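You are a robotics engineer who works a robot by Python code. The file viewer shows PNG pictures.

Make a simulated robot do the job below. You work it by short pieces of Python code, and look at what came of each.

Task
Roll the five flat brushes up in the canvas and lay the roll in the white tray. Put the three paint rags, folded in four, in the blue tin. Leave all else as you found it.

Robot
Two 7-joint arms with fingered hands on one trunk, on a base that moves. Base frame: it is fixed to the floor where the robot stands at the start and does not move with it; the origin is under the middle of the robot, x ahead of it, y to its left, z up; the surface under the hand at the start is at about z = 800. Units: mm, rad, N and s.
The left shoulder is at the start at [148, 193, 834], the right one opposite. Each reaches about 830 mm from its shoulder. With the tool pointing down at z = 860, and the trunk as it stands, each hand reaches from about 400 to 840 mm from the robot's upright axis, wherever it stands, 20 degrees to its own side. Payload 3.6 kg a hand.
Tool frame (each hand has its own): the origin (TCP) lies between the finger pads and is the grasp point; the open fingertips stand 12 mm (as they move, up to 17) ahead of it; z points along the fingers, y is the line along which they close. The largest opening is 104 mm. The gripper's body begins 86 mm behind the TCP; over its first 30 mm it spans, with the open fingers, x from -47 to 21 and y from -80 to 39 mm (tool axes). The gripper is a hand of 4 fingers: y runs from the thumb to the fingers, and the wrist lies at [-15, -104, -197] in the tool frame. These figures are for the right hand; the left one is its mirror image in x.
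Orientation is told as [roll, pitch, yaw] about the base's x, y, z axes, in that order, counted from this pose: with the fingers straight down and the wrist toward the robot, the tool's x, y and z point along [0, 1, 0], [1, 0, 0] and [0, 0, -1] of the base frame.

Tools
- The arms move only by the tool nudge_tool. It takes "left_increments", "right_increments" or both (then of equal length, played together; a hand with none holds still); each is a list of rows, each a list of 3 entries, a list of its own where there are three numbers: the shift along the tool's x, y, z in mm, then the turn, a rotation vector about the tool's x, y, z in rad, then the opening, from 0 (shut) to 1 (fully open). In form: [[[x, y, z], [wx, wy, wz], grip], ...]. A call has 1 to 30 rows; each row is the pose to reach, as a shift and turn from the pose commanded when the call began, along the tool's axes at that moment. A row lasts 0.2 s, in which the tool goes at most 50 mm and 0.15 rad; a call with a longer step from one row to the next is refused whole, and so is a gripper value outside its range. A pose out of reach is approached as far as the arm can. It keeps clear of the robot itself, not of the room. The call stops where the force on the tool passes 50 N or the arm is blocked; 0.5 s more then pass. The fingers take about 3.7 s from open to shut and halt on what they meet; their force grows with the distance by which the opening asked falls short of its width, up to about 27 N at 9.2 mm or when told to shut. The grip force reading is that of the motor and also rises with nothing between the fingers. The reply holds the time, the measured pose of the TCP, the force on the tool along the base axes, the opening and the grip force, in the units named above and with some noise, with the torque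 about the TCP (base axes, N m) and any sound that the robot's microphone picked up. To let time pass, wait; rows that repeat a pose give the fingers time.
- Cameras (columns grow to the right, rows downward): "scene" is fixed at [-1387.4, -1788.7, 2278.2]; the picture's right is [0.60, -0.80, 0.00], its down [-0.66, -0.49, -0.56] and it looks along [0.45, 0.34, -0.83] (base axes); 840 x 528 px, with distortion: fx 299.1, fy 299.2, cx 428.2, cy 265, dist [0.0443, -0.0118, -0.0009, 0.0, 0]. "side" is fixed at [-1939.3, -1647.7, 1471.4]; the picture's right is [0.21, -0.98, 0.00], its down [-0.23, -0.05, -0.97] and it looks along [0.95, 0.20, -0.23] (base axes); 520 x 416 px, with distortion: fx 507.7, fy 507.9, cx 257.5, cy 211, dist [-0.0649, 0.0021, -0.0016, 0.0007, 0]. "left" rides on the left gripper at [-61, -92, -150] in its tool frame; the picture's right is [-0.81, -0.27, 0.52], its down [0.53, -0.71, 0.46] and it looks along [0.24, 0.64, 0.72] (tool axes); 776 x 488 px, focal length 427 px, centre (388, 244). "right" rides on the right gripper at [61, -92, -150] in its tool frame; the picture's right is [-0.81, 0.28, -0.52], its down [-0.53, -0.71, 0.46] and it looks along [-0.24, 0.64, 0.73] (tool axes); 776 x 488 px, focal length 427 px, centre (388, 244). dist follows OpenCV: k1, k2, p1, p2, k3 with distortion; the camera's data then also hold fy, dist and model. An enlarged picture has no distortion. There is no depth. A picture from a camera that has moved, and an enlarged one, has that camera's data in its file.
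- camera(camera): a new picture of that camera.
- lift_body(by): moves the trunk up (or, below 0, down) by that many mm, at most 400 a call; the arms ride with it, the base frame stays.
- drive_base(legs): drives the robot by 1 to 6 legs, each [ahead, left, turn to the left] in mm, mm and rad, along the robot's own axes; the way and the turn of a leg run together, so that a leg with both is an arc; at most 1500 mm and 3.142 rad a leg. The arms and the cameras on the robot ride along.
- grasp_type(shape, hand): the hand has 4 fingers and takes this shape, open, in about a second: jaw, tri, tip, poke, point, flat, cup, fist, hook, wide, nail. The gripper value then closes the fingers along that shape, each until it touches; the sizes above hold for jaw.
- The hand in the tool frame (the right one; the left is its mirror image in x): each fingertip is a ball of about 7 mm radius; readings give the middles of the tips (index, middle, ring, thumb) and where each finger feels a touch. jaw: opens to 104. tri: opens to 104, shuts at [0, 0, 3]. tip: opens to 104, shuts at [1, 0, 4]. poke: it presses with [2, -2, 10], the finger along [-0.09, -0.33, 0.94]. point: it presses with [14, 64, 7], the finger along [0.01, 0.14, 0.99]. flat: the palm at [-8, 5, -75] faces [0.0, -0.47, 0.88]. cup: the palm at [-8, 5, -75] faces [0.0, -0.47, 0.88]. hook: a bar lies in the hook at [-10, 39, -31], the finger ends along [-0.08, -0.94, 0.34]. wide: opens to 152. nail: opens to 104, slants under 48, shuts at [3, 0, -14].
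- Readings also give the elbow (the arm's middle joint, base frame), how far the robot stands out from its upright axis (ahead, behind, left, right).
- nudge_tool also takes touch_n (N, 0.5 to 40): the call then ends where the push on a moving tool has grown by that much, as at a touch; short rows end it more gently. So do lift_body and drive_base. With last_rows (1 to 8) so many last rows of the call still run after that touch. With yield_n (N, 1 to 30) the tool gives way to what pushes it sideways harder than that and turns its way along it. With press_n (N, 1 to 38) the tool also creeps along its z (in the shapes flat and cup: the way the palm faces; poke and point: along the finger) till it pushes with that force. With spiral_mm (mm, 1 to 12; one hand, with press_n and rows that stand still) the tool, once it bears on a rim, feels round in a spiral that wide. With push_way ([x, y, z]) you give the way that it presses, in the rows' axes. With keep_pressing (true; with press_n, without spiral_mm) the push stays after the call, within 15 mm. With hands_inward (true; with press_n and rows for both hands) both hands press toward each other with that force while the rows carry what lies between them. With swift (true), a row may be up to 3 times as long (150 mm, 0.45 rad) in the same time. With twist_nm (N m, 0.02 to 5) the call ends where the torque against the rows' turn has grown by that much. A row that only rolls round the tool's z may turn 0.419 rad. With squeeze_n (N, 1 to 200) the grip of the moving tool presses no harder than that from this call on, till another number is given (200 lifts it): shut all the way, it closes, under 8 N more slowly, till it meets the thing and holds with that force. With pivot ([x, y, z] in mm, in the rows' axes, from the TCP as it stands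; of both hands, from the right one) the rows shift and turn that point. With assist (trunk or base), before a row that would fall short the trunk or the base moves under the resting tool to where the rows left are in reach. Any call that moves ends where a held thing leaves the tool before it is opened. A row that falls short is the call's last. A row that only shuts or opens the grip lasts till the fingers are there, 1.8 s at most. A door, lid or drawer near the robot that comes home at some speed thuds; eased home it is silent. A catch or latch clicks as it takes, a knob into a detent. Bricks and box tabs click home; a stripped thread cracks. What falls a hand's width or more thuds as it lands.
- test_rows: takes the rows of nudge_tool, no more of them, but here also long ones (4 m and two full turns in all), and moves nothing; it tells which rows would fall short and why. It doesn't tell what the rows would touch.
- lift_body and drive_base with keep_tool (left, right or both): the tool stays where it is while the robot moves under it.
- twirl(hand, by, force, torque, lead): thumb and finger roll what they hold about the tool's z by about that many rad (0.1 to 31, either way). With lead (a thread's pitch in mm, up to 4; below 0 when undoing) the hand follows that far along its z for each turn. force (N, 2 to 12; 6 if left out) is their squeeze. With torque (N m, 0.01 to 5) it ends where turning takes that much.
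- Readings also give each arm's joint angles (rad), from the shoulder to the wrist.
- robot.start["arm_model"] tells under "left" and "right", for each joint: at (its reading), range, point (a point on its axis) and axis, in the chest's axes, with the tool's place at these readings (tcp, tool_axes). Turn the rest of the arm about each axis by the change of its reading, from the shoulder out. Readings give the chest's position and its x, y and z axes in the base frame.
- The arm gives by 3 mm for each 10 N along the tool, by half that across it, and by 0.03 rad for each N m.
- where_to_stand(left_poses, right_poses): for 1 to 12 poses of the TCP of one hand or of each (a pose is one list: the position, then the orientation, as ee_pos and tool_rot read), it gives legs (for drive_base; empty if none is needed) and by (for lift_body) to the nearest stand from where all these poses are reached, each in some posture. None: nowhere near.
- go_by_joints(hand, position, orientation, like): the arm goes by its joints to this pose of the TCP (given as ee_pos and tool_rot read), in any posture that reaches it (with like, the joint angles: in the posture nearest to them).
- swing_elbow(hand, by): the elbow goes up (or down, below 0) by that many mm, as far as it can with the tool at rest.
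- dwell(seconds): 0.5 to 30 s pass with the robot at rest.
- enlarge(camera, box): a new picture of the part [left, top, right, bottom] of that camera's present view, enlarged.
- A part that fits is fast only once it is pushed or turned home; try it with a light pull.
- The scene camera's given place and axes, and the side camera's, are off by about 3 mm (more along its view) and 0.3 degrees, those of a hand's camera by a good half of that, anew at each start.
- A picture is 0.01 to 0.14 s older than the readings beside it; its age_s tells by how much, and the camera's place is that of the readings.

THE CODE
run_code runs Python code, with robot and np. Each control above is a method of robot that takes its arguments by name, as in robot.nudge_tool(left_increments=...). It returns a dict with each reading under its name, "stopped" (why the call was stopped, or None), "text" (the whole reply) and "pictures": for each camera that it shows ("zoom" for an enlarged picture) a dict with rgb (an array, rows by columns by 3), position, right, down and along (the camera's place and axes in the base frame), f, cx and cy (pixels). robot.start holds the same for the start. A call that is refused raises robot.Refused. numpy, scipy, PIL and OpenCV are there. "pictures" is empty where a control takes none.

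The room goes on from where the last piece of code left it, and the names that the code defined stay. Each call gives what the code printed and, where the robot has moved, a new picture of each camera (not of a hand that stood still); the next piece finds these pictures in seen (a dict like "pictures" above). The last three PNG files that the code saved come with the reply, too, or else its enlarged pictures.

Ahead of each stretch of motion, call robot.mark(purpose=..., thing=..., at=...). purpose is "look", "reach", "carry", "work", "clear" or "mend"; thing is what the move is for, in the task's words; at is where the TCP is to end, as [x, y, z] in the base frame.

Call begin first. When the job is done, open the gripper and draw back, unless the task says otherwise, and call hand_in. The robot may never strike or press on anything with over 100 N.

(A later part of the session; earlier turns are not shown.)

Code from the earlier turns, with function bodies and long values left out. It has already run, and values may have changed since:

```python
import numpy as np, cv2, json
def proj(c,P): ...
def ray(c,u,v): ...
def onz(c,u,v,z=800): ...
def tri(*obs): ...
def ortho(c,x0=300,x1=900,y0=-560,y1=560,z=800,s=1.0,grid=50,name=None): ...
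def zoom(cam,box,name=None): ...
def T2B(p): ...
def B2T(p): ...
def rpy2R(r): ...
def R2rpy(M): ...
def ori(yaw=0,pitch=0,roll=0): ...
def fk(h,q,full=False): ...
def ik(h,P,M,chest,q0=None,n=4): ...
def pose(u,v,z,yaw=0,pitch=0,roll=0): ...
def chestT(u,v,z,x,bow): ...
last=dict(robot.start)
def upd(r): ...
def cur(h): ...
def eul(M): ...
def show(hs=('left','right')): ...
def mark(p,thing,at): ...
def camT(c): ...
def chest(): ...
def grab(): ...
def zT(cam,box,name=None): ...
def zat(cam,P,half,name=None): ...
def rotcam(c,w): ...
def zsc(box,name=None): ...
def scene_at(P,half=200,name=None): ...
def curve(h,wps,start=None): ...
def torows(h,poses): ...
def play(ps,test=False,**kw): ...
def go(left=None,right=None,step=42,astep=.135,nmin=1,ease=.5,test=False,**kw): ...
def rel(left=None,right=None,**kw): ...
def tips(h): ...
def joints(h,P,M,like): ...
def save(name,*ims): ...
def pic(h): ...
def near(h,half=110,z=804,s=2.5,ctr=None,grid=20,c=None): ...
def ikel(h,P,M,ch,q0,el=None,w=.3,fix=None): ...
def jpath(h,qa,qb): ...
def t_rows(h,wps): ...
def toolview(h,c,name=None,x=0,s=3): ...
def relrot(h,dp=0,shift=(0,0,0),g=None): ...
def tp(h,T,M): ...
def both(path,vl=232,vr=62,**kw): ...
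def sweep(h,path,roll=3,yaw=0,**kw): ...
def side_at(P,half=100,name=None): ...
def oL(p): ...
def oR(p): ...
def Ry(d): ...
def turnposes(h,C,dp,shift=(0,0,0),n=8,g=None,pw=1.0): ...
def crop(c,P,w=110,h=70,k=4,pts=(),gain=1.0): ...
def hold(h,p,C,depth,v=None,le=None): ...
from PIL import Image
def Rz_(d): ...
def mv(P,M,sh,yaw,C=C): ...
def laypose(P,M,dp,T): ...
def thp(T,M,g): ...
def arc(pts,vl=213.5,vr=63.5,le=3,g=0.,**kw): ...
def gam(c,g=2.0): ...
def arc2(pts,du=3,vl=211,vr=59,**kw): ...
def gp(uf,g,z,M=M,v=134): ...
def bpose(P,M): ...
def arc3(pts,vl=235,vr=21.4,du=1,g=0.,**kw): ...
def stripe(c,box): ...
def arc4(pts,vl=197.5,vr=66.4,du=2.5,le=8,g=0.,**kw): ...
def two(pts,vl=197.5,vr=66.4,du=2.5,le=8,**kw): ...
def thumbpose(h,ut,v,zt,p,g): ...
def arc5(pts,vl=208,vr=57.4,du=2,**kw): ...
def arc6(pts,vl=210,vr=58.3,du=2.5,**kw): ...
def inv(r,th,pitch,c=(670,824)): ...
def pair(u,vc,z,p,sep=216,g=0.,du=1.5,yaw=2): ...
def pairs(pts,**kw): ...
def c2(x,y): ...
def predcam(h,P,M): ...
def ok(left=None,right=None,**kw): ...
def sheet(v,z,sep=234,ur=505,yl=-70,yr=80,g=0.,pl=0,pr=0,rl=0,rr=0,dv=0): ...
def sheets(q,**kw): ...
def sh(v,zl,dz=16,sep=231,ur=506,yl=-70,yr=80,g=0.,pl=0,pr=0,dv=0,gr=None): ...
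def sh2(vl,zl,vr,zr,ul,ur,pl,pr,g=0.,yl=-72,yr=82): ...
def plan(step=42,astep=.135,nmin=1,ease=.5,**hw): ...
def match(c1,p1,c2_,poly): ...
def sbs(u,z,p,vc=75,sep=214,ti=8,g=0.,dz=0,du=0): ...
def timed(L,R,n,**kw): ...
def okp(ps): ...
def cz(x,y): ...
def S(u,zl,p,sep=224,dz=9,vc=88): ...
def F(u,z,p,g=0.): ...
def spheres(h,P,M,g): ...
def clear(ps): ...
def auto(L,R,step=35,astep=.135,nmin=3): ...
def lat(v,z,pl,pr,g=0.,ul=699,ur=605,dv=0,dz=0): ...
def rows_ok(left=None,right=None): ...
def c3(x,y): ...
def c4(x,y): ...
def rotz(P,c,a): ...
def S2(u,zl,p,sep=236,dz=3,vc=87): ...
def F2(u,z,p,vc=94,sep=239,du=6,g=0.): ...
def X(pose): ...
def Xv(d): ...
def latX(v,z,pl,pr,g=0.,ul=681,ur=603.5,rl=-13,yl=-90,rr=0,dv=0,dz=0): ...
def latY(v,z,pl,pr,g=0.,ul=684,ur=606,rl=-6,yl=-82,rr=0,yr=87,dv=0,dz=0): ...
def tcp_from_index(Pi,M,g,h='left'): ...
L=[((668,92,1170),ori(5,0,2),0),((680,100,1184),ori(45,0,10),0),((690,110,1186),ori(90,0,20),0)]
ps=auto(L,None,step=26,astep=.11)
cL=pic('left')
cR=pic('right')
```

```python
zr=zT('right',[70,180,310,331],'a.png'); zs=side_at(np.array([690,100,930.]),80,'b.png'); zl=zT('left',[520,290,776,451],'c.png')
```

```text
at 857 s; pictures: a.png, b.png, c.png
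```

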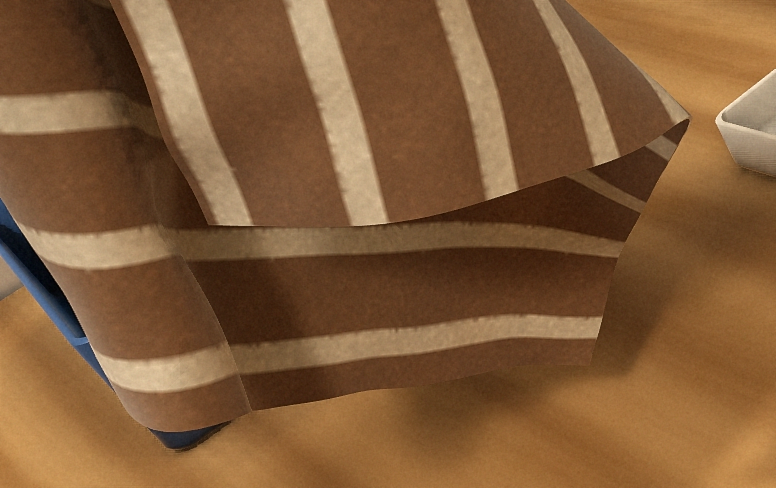

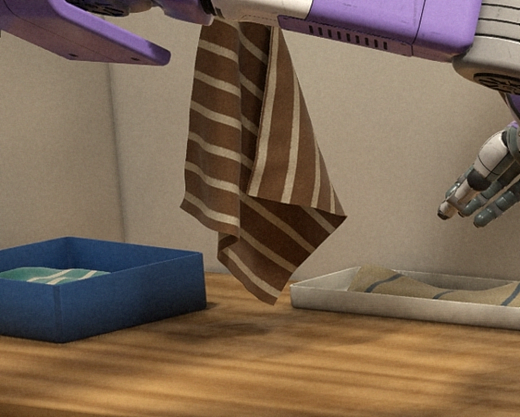

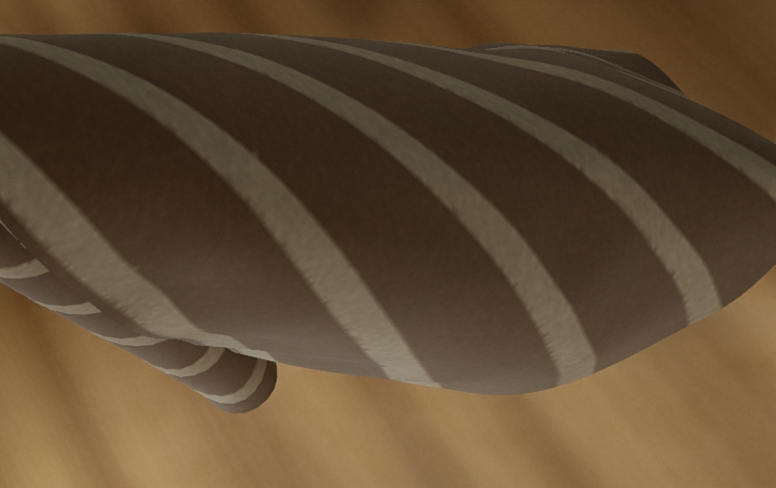

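```python
print('B',tri((zr,207,224),(zs,246,194)))
print('s1',tri((zr,235,225),(zs,251,195),(zl,255,356)))
print('s2',tri((zr,368,224),(zl,415,383)),tri((zr,368,224),(zs,285,201)))
print('s3',tri((zr,502,195),(zl,576,379),(zs,313,207)))
print('s4',tri((zr,605,162),(zl,706,316)))
print('fold',tri((zr,689,120),(zs,346,216)),'C',tri((zr,591,363),(zs,274,304)))
print('side edge',[match(zs,p,zr,[(207,224),(160,130),(112,0),(60,-140),(0,-300)]) for p in [(250,178),(256,150),(262,110)]])
print('D wing ridge',tri((zr,140,425),(zl,245,412)), tri((zr,100,380),(zs,181,206)),'valley',tri((zr,250,410),(zs,240,233)),tri((zr,250,410),(zs,218,255)))
```

```text
B (array([668.3, 102. , 961.9]), [np.float64(0.24768745465071784), np.float64(0.24768745465082118)])
s1 (array([666. ,  92.7, 963.1]), [np.float64(5.140939063459946), np.float64(1.5906255383164782), np.float64(4.6911743806925905)])
s2 (array([688.2,  73.9, 953.7]), [np.float64(1.6965266286178788), np.float64(1.696526628617867)]) (array([690. ,  74.8, 952.8]), [np.float64(0.3745462742372727), np.float64(0.37454627423736575)])
s3 (array([714.2,  62.7, 944.5]), [np.float64(1.1446310257636225), np.float64(0.7896905202568737), np.float64(0.5737546050747313)])
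s4 (array([741.1,  63.3, 935. ]), [np.float64(0.6588856254230475), np.float64(0.658885625423254)])
fold (array([772.9,  74.2, 924. ]), [np.float64(0.6624327620906831), np.float64(0.6624327620905293)]) C (array([737.8, 141.4, 837.8]), [np.float64(0.3941732891862895), np.float64(0.39417328918626027)])
side edge [(array([669.7,  96.6, 977.1]), np.float64(0.1)), (array([ 674.6,   90.9, 1003.3]), np.float64(0.3)), (array([ 684.8,   88.9, 1040.4]), np.float64(0.0))]
D wing ridge (array([634.9,  91. , 935.3]), [np.float64(4.102035774429288), np.float64(4.102035774429233)]) (array([631.5, 140.3, 942.6]), [np.float64(12.569665082336364), np.float64(12.569665082336225)]) valley (array([648.9,  93.7, 925.9]), [np.float64(2.5908259338002315), np.float64(2.5908259338000867)]) (array([653.5, 128.9, 903.8]), [np.float64(0.3801450620062963), np.float64(0.380145062006267)])
at 857 s; pictures: none, as the robot has not moved
```

```python
cL=pic('left'); cR=pic('right')
zr2=zT('right',[0,0,330,207],'a.png'); zs=side_at(np.array([680,100,1000.]),60); Image.fromarray(zs['rgb'][60:330,150:380]).resize((920,1080),Image.BICUBIC).save('b.png')
zl2=zT('left',[410,290,640,435],'c.png')
print(cL['position'],cR['position'])
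```

```text
[ 797.5   18.  1305.9] [ 615.1 -231.  1096.5]
at 857 s; pictures: a.png, b.png, c.png
```

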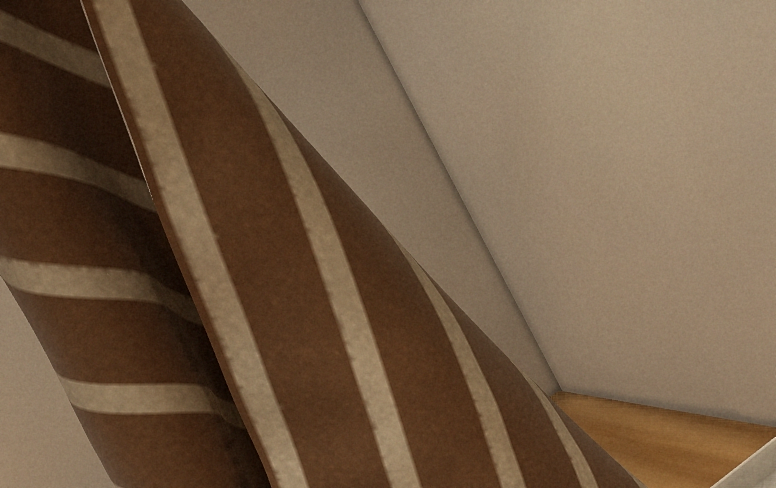

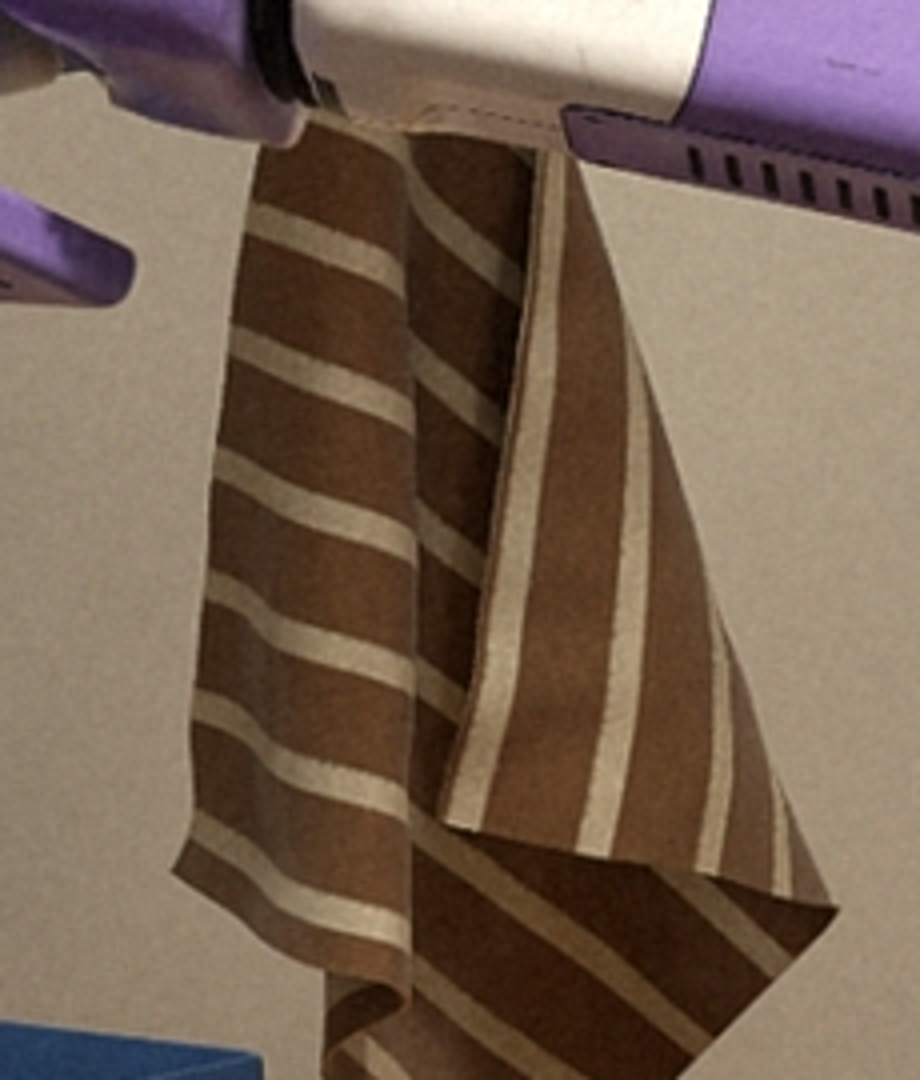

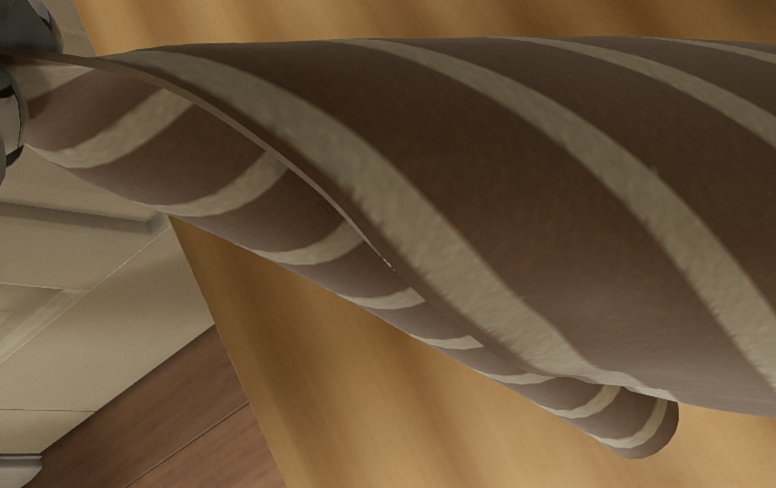

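```python
sc=lambda x,y:(150+x/4,60+y/4)
edgeL=[(100,58),(200,100),(290,160),(350,220),(400,275),(470,335),(530,372),(600,385),(670,400)]
print('edge')
for p in [(535,160),(523,300),(500,450),(480,600),(462,720),(443,825)]: print(match(zs,sc(*p),zl2,edgeL), match(zs,sc(*p),zr2,[(82,0),(152,200),(200,320),(275,487),(330,600)]))
print('crest')
crestL=[(25,145),(170,215),(270,262),(350,302),(420,337),(500,381),(560,416),(625,456)]
for p in [(395,280),(400,400),(405,540),(402,670),(398,800),(395,930)]: print(match(zs,sc(*p),zl2,crestL))
print('inner sheet',[match(zs,sc(*p),zr2,q) for p,q in [((490,420),[(0,150),(60,165),(155,200)]),((460,550),[(0,275),(150,290),(195,312)]),((490,270),[(0,30),(110,72)])]])
```

```text
edge
(array([ 701. ,   84.3, 1115.7]), np.float64(0.1)) (array([ 704.5,   87.4, 1115.4]), np.float64(0.2))
(array([ 691.2,   82.7, 1083.8]), np.float64(0.0)) (array([ 693.8,   85.1, 1083.2]), np.float64(0.1))
(array([ 681.5,   84.9, 1049.3]), np.float64(0.1)) (array([ 685.1,   87.9, 1048.7]), np.float64(0.0))
(array([ 674. ,   87.8, 1014.4]), np.float64(0.0)) (array([ 678.2,   91.6, 1013.7]), np.float64(0.1))
(array([667.5,  90.4, 986.5]), np.float64(0.0)) (array([673.4,  95.8, 985.4]), np.float64(0.1))
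(array([661.1,  93.1, 962.2]), np.float64(0.0)) (array([669.5, 100.6, 960.1]), np.float64(0.3))
crest
(array([ 672.3,  103.4, 1089.8]), np.float64(0.1))
(array([ 667.2,  100.4, 1062.2]), np.float64(0.1))
(array([ 660.8,   96.7, 1030.1]), np.float64(0.1))
(array([ 653.6,   94.5, 1000.4]), np.float64(0.0))
(array([646.1,  92.2, 970.7]), np.float64(0.0))
(array([638.4,  90.2, 941.2]), np.float64(0.5))
inner sheet [(array([ 693. ,   96.4, 1063.7]), np.float64(9.3)), (array([ 687.7,  105.7, 1033.8]), np.float64(10.4)), (array([ 702.4,  100.1, 1095. ]), np.float64(6.4))]
at 857 s; pictures: none, as the robot has not moved
```

```python
def tcp_from_thumb(Pt,M,g): return np.array(Pt,float)-M@np.array([0,-(g*52+8),2.5])
for yw,ln in [(-35,78),(-30,70),(-40,65),(-25,60)]:
    M=ori(yw,0,ln); g=.35
    Rr=[((685,-60,1000),ori((20+yw)/2,-3,(50+ln)/2),.28)]+[(tcp_from_thumb(p,M,g),M,g) for p in [(652,55,1046),(676,90,1046),(694,99,1045),(690,92,1015),(685,82,990),(682,72,972)]]
    ps=auto(None,Rr,step=25); print(yw,ln,okp(ps),clear(ps).min())
```

```text
-35 78 True 110.0
right hand would fall short: row 9, 10, 11, 12, 13, 14, 15, 16, 17, 18, 19 (row 9: joint 5 at its end (1 is at the shoulder); short by 9.0 mm and 0.035 rad; another posture of the arm reaches the last pose; with assist the robot looks for a place from which the rows are in reach)
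-30 70 False 97.0
right hand would fall short: row 8, 9, 10, 11, 12, 13, 14, 15, 16, 17, 18, 19, 20, 21, 22, 23, 24, 25, 26, 27, 28, 29, 30 (row 8: joint 3, 5 at its end (1 is at the shoulder); short by 13.0 mm and 0.07 rad; another posture of the arm reaches the last pose; with assist the robot looks for a place from which the rows are in reach)
-40 65 False 79.0
right hand would fall short: row 9, 10, 11, 12, 13, 14, 15, 16, 17, 18, 19, 20, 21, 22, 23, 24, 25, 26, 27, 28, 29, 30 (row 9: joint 3, 5 at its end (1 is at the shoulder); short by 34.0 mm and 0.105 rad; another posture of the arm reaches the last pose; with assist the robot looks for a place from which the rows are in reach)
-25 60 False 76.0
at 857 s; pictures: scene, side
```

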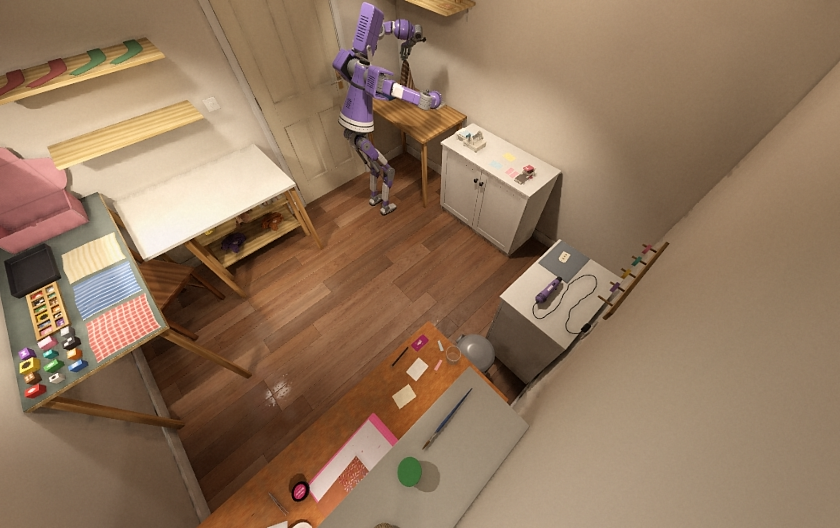

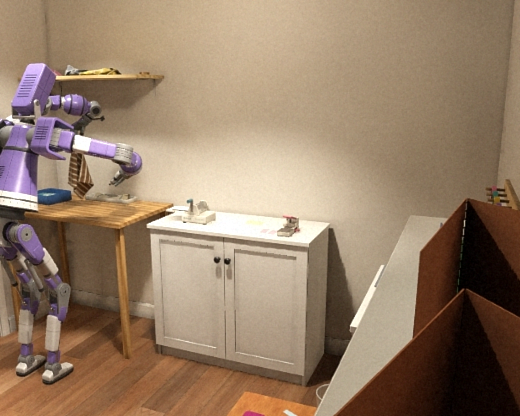

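```python
M=ori(-35,0,82); g=.35
Rr=[((688,-65,1000),ori(-5,-3,70),.28),(tcp_from_thumb((655,56,1046),M,g),M,g)]
full=Rr+[(tcp_from_thumb(p,M,g),M,g) for p in [(676,90,1046),(694,99,1045),(690,92,1015),(685,82,990),(682,72,972)]]
if okp(auto(None,full,step=25)):
    mark('reach','brown paint rag',Rr[-1][0]); go(None,Rr,step=25,astep=.12)
show(['right']); print(tips('right'))
cR=pic('right'); im=cR['rgb'].copy()
for P in [(694,85,1083),(685,88,1049),(678,92,1014),(673,96,985),(669,101,961)]:
    uv=proj(cR,np.array(P,float))[0]; cv2.circle(im,(int(uv[0]),int(uv[1])),3,(255,0,0),1)
for P in [(671,104,1062),(665,101,1030),(658,98,1000),(650,96,971)]:
    uv=proj(cR,np.array(P,float))[0]; cv2.circle(im,(int(uv[0]),int(uv[1])),3,(0,255,0),1)
Image.fromarray(im).resize((1164,732)).save('a.png')
```

```text
right P [ 674.3   38.9 1046.1] ypr [-34.6   0.1  81.9] F [ 5.3 -3.2  0. ] w 37.0 ff 0.1 elb [ 415.9 -347.2 1059. ] q [1.09, 0.66, -1.39, 2.18, 2.57, 1.13, -0.21]
right joints allow a turn about the tool's z of: [0.175, -4.538]
[[ 698.5   28.4 1051. ]
 [ 696.4   26.7 1034.4]
 [ 694.1   21.8 1018. ]
 [ 654.9   55.8 1046.2]]
at 860 s; pictures: scene, right, side, a.png
```

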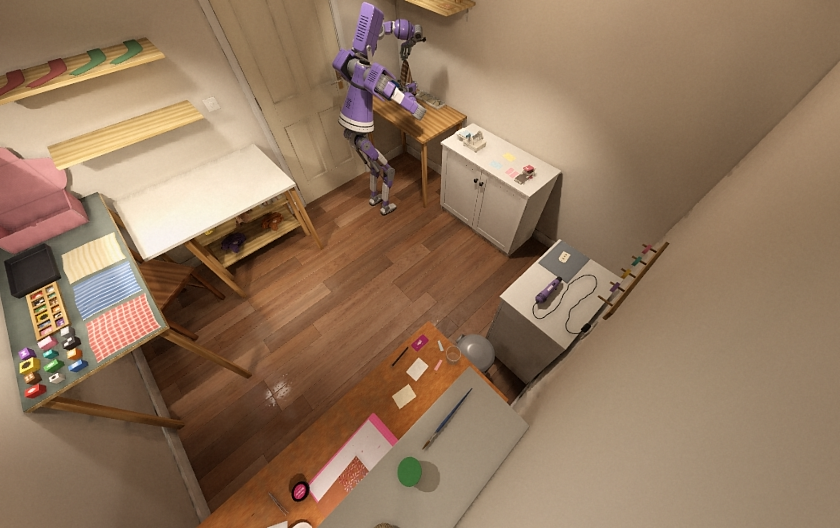

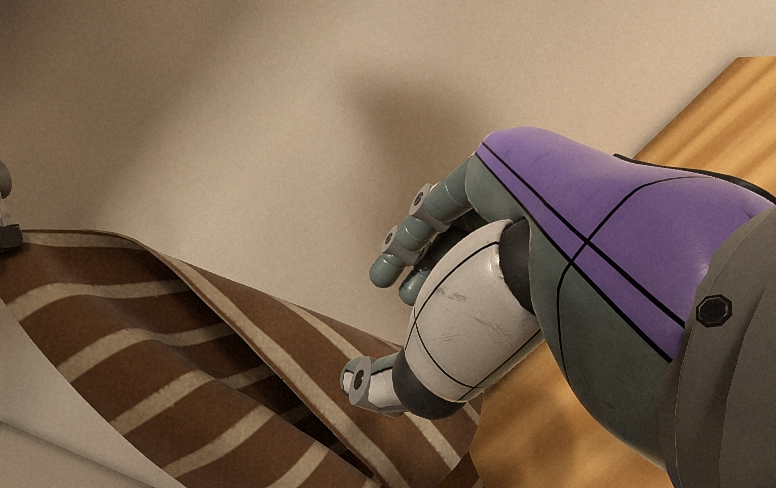

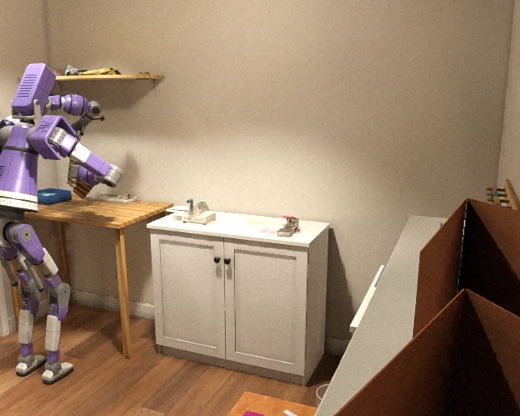

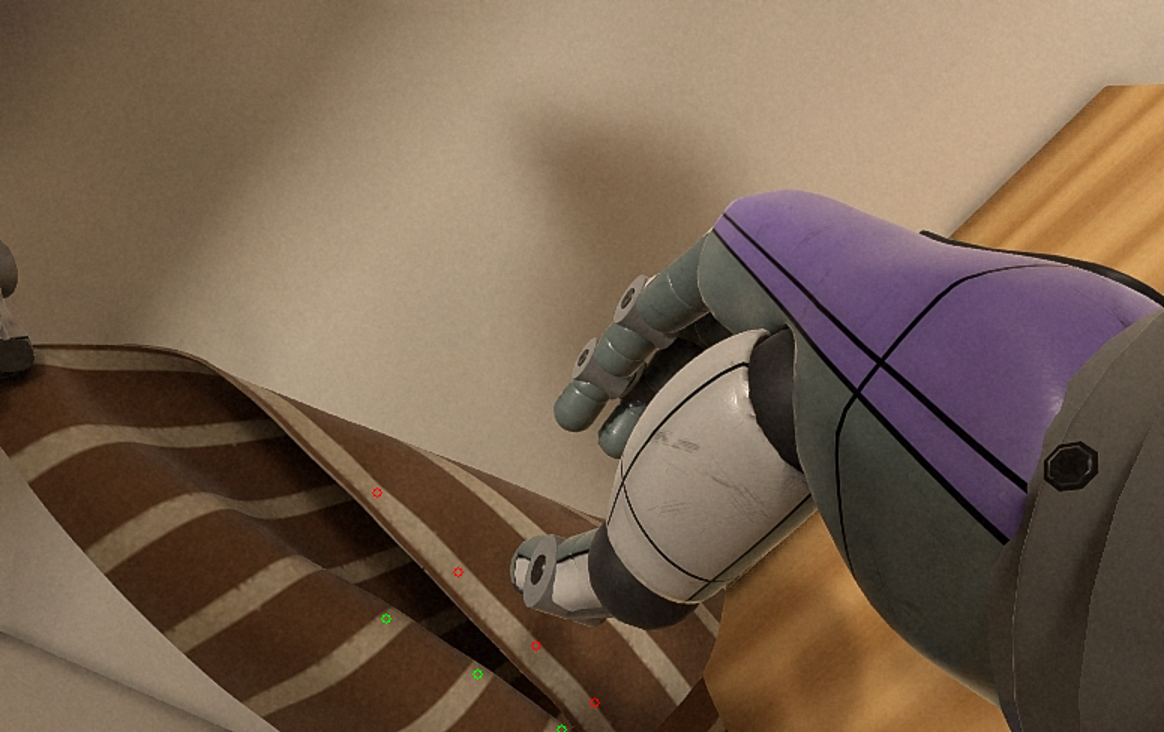

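```python
zl2=zT('left',[410,290,640,435],'c.png')
edgeR=[(x/1.5,y/1.5) for x,y in [(200,360),(270,412),(340,483),(420,567),(480,632),(545,697),(580,732)]]
for p in [(290,160),(350,220),(400,275),(470,335),(530,372)]: print(match(zl2,p,cR,edgeR))
print(last['right_torque'],last['right_force'])
scene_at(np.array([520,-50,1080.]),260,'a.png'); side_at(np.array([560,-50,1060.]),260,'b.png')
```

```text
(array([ 712.7,   93.4, 1148.8]), np.float64(3.5))
(array([ 709.7,   88.9, 1141.4]), np.float64(0.1))
(array([ 702.7,   86.4, 1123. ]), np.float64(0.1))
(array([ 686.7,   88.3, 1080.7]), np.float64(0.0))
(array([ 668.9,   92.8, 1029.8]), np.float64(0.0))
[0.01, 0.02, 0.82] [4.6, -4.1, 0.0]
at 860 s; pictures: c.png, a.png, b.png
```

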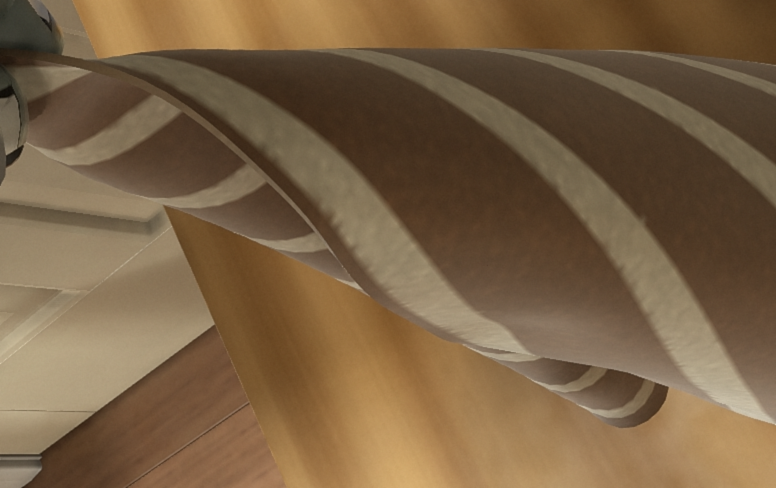

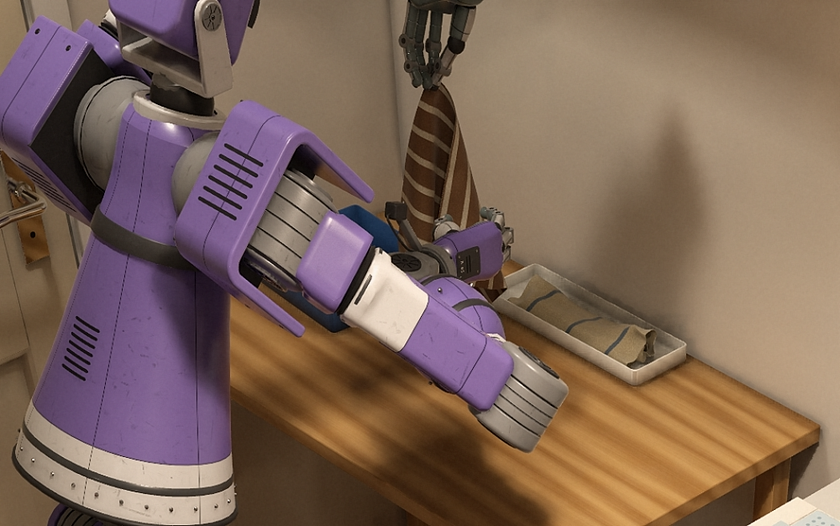

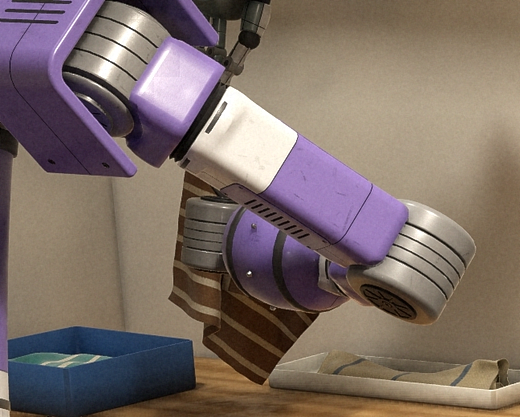

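```python
cR=pic('right'); zr=zT('right',[150,250,450,439],'a.png')
for p in [(200,115),(270,175),(330,245),(365,292),(420,328),(470,345),(520,353)]: print(match(zl2,p,cR,edgeR))
```

```text
(array([ 711.2,   97.9, 1153.1]), np.float64(9.7))
(array([ 709.9,   92.5, 1149.1]), np.float64(4.4))
(array([ 706.8,   86.8, 1144. ]), np.float64(0.0))
(array([ 700.9,   84.4, 1131. ]), np.float64(0.1))
(array([ 692.8,   84.8, 1106.2]), np.float64(0.1))
(array([ 684.6,   87.8, 1078.3]), np.float64(0.0))
(array([ 675.2,   92.8, 1043. ]), np.float64(0.0))
at 860 s; pictures: a.png
```

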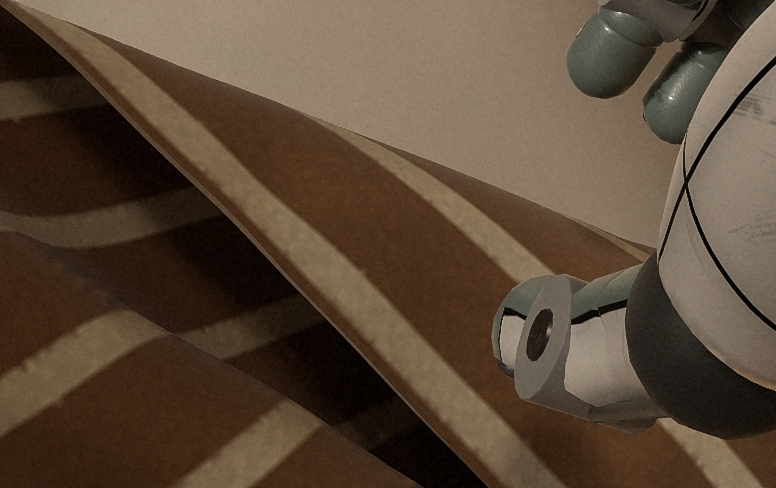

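```python
Rr=[(tcp_from_thumb(p,M,g),M,g) for p in [(652,76,1072),(668,93,1080),(682,98,1079),(692,99,1074),(688,95,1048)]]
if ok(None,Rr,step=10):
    mark('reach','brown paint rag',Rr[-1][0]); go(None,Rr,step=9)
show(['right']); print(tips('right'))
cR=pic('right'); zr=zT('right',[200,270,520,471],'a.png'); zl2=zT('left',[410,280,700,462],'c.png')
```

```text
right P [ 708.5   77.9 1048.2] ypr [-35.    0.1  81.9] F [ 5.2 -3.4  0.2] w 37.0 ff 0.0 elb [ 443.9 -305.5 1056. ] q [1.15, 0.51, -1.39, 2.02, 2.62, 1.13, -0.23]
right joints allow a turn about the tool's z of: [0.175, -6.283]
[[ 732.6   67.3 1053.1]
 [ 730.5   65.5 1036.5]
 [ 728.1   60.7 1020.1]
 [ 689.2   95.  1048.3]]
at 864 s; pictures: scene, right, side, a.png, c.png
```

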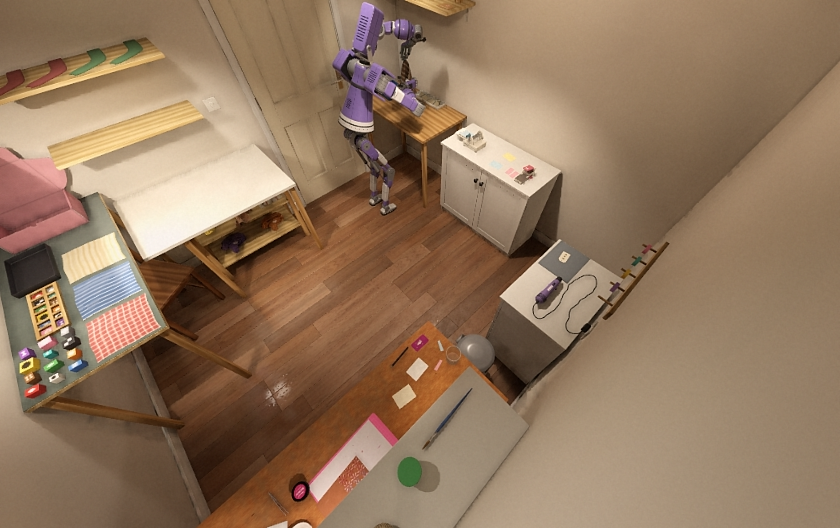

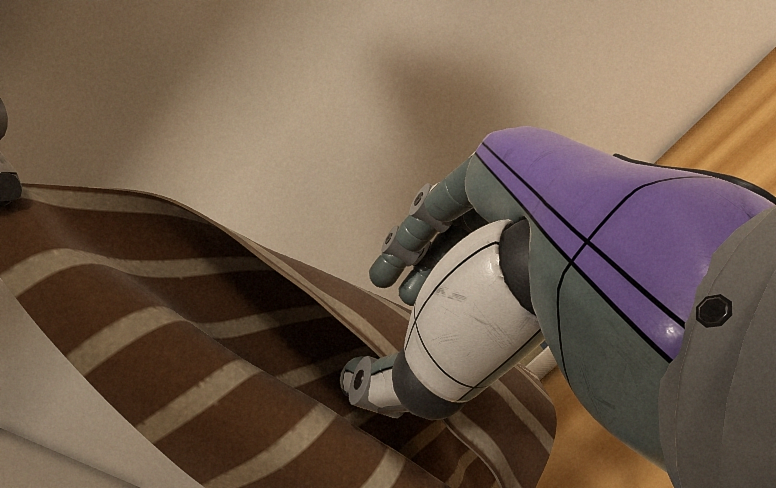

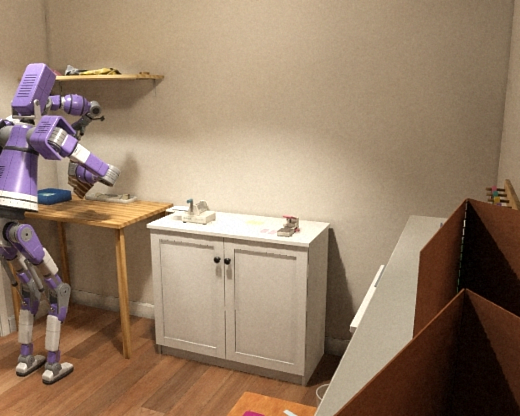

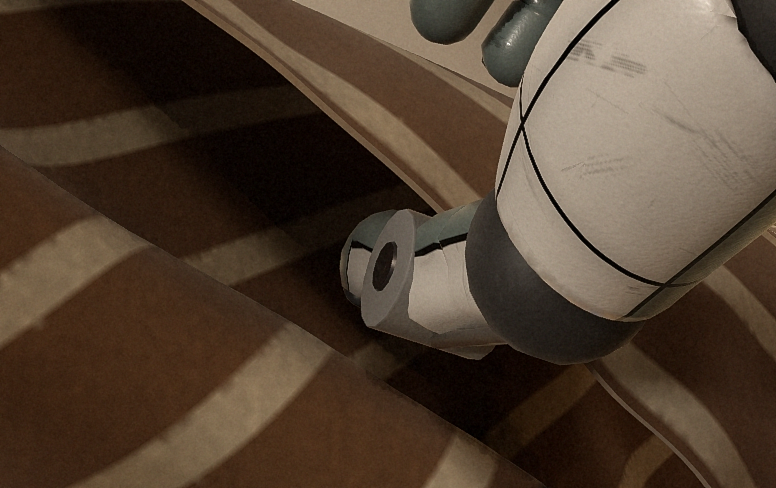

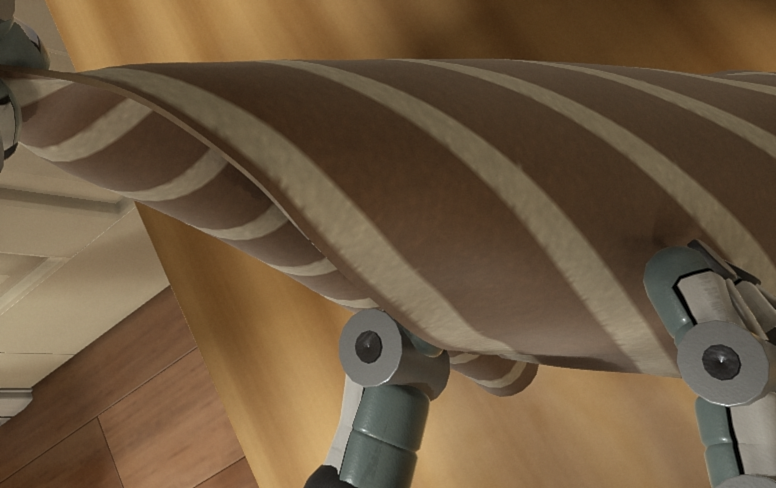

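```python
Rr=[(tcp_from_thumb(p,M,g),M,g) for p in [(688,90,1022),(687,80,1000),(687,70,982)]]
if ok(None,Rr,step=10):
    mark('reach','brown paint rag',Rr[-1][0]); go(None,Rr,step=9)
show(['right']); print(tips('right'))
cR=pic('right'); zr=zT('right',[250,270,570,471],'a.png'); zl2=zT('left',[480,290,776,476],'c.png'); zs=side_at(np.array([690,75,975.]),60,'b.png')
```

```text
right P [707.   52.7 982.3] ypr [-35.1   0.1  81.9] F [ 5.2 -3.2  0.2] w 37.0 ff 0.1 elb [ 418.1 -320.3 1039. ] q [1.05, 0.56, -1.43, 1.9, 2.43, 1.01, -0.06]
right joints allow a turn about the tool's z of: [0.349, -6.283]
[[731.1  42.1 987.2]
 [728.9  40.3 970.6]
 [726.6  35.5 954.2]
 [687.7  69.8 982.4]]
at 867 s; pictures: scene, right, side, a.png, c.png, b.png
```

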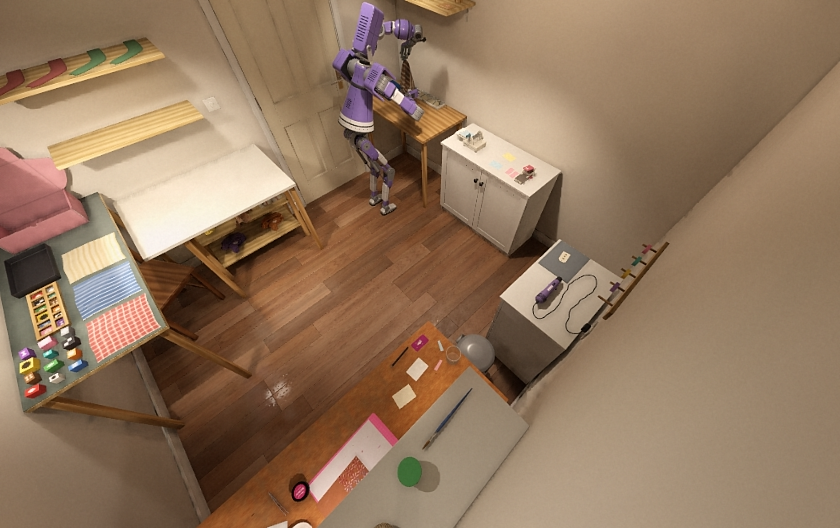

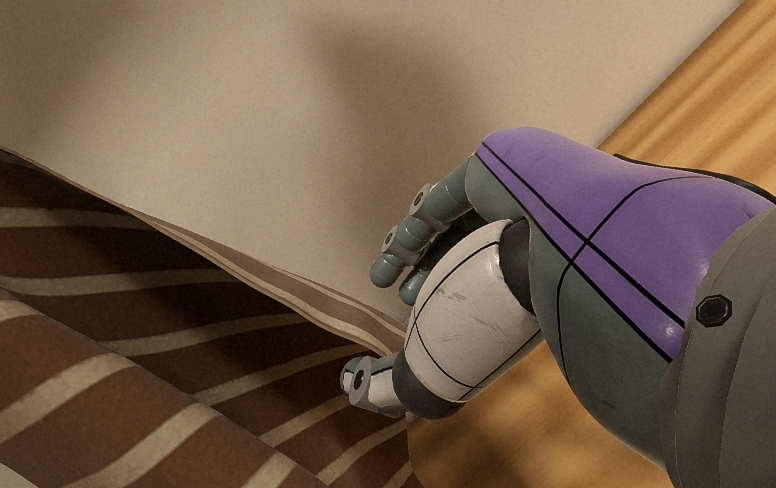

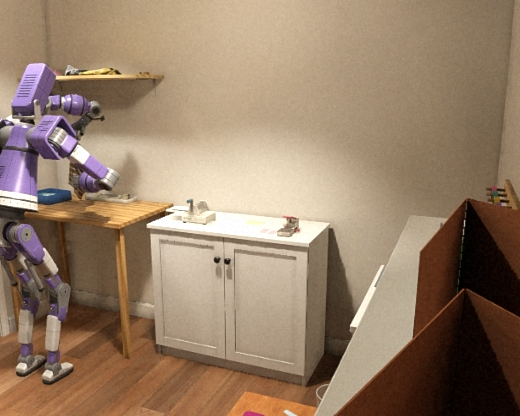

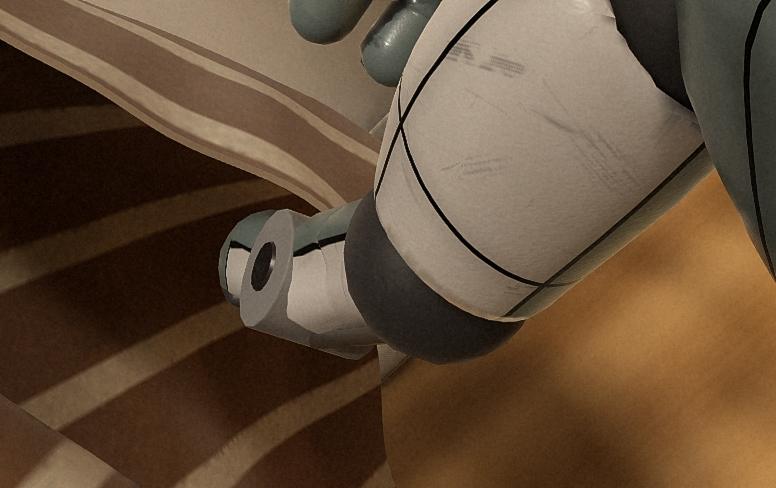

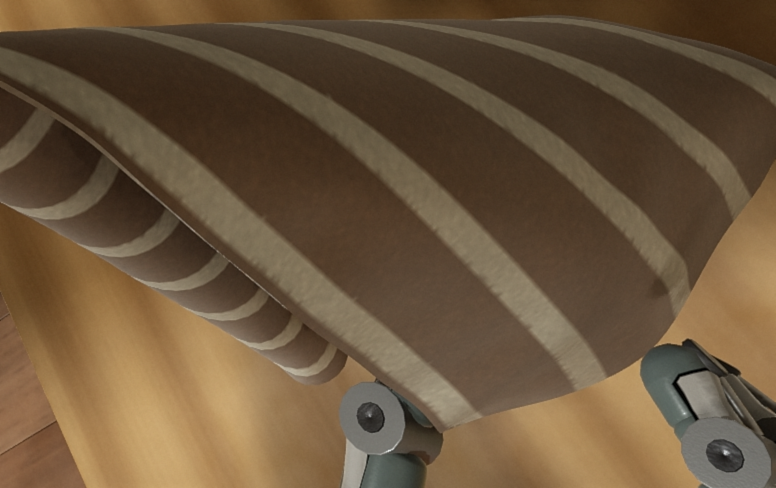

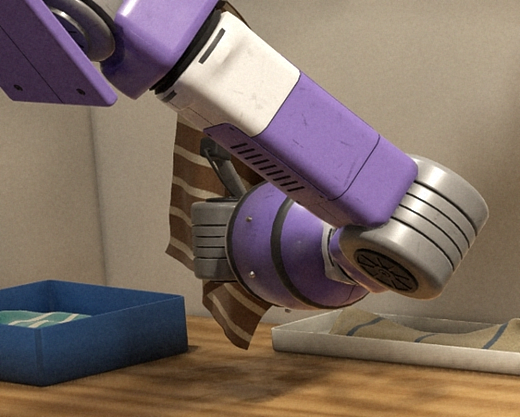

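```python
Mr=cur('right')[1]; yv=Mr[:,1]; zv=Mr[:,2]
mark('reach','brown paint rag',cur('right')[0]-yv*18+[0,0,-5])
rows=[(-yv*17.5*k/7+np.array([1.5,0,-5])*min(1,k/3),.35*(1-k/7)) for k in range(1,8)]; rows+=[rows[-1]]*2
rel(right=rows,squeeze_n=18)
show(['right']); print(tips('right'))
zr=zT('right',[280,250,500,388],'a.png'); zl2=zT('left',[560,360,760,486],'c.png')
```

```text
right P [694.1  63.5 977.1] ypr [-35.    0.1  81.9] F [ 5.4 -3.5  0.3] w 0.0 ff 16.1 elb [ 413.7 -313.  1031. ] q [1.02, 0.54, -1.44, 1.91, 2.41, 1.04, -0.07]
left_mean force: [0.61, -0.6, -0.21] | right_mean force: [4.49, -4.42, 0.48] | right joints allow a turn about the tool's z of: [0.349, -6.283]
[[701.5  65.7 982.6]
 [697.8  64.4 964.7]
 [691.3  60.5 949.7]
 [689.8  71.4 975.6]]
at 871 s; pictures: scene, right, side, a.png, c.png
```

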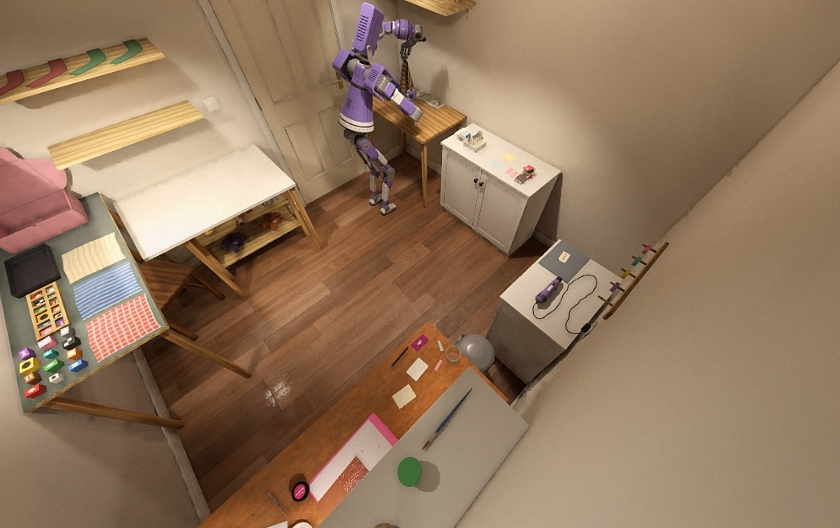

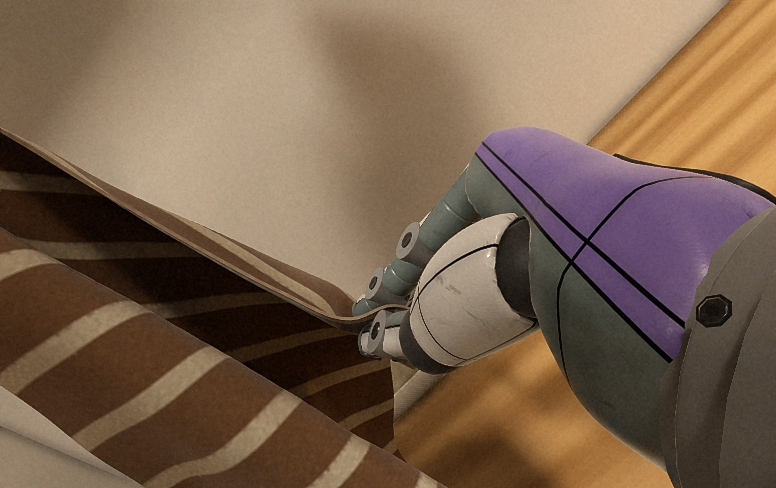

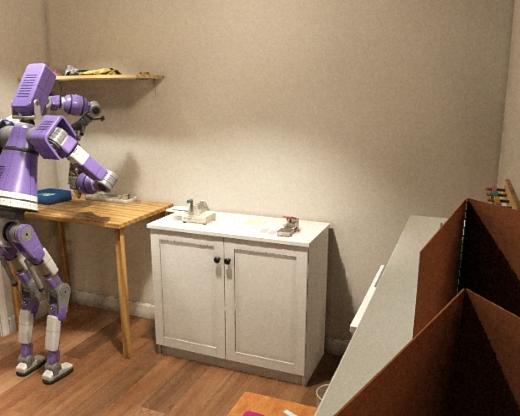

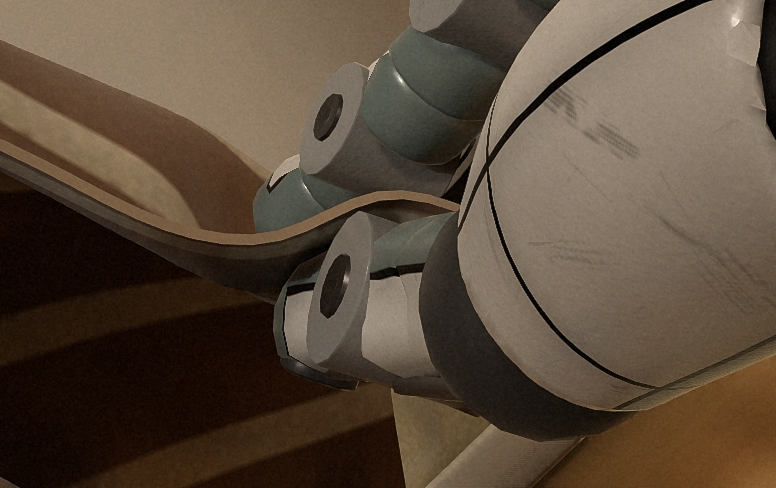

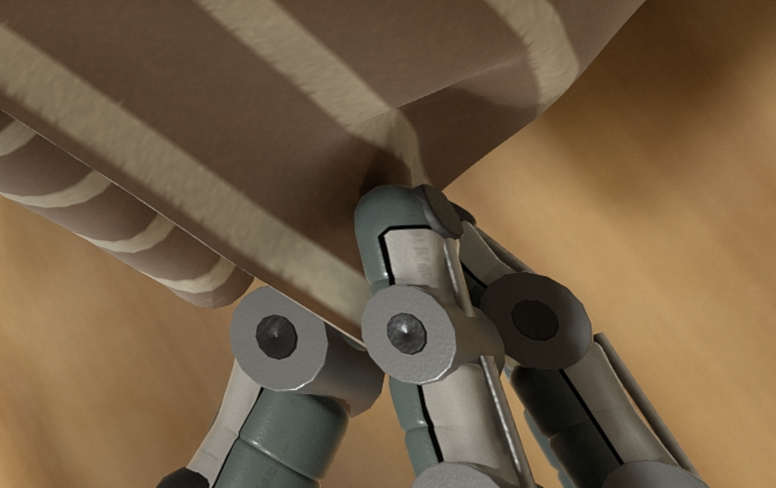

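```python
a,b=sbs(640,1095,8,vc=88,sep=212)
L=[((682,125,1172),ori(65,1,14),0),((665,150,1150),ori(35,3,6),0),((650,180,1120),ori(8,6,1),0),a]
R=[((682,30,988),ori(-20,0,72),0),((665,-5,1020),ori(-3,2,52),0),((650,-18,1060),ori(6,5,24),0),b]
ps=auto(L,R,step=22,astep=.1)
print(len(ps['left']),okp(ps),clear(ps).min(),np.round([np.linalg.norm(p[0]-q[0]) for p,q in zip(ps['left'],ps['right'])]))
```

```text
right hand would fall short: row 16, 17, 18, 19, 20, 21, 22, 23, 24, 25, 26, 27, 28 (row 16: joint 3, 5 at its end (1 is at the shoulder); short by 10.0 mm and 0.105 rad; another posture of the arm reaches the last pose; with assist the robot looks for a place from which the rows are in reach)
28 False 59.0 [214. 213. 213. 212. 211. 209. 208. 207. 206. 205. 204. 203. 203. 202. 202. 203. 204. 205. 206. 207. 207. 208. 208. 209. 210. 211. 211. 212.]
at 873 s; pictures: scene, side
```

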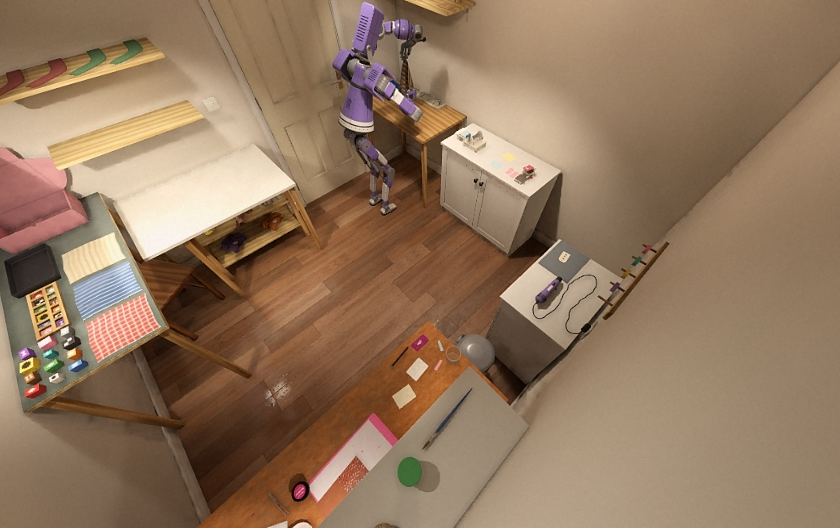

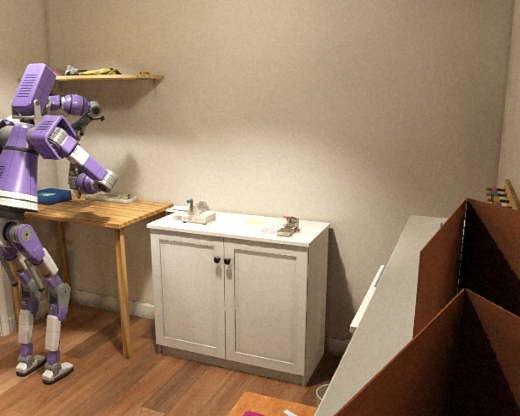

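```python
L=[((684,118,1176),ori(72,0,16),0),((675,135,1162),ori(48,2,10),0),((662,158,1142),ori(24,4,4),0),((650,180,1118),ori(4,6,1),0),a]
for y1,y2,y3 in [(-8,18,22),(0,28,30),(5,35,35)]:
    R=[((686,28,986),ori(y1,-1,76),0),((680,-5,1008),ori(y2,-2,62),0),((665,-22,1042),ori(y3,0,38),0),((650,-22,1074),ori((y3+8)/2,4,16),0),b]
    ps=auto(L,R,step=22,astep=.12)
    good=okp(ps); print(y1,y2,y3,len(ps['left']),good,clear(ps).min(),np.round([np.linalg.norm(p[0]-q[0]) for p,q in zip(ps['left'],ps['right'])])[::3])
    if good: break
```

```text
-8 18 22 29 True 59.0 [214. 212. 210. 209. 208. 207. 204. 207. 210. 212.]
at 873 s; pictures: scene, side
```

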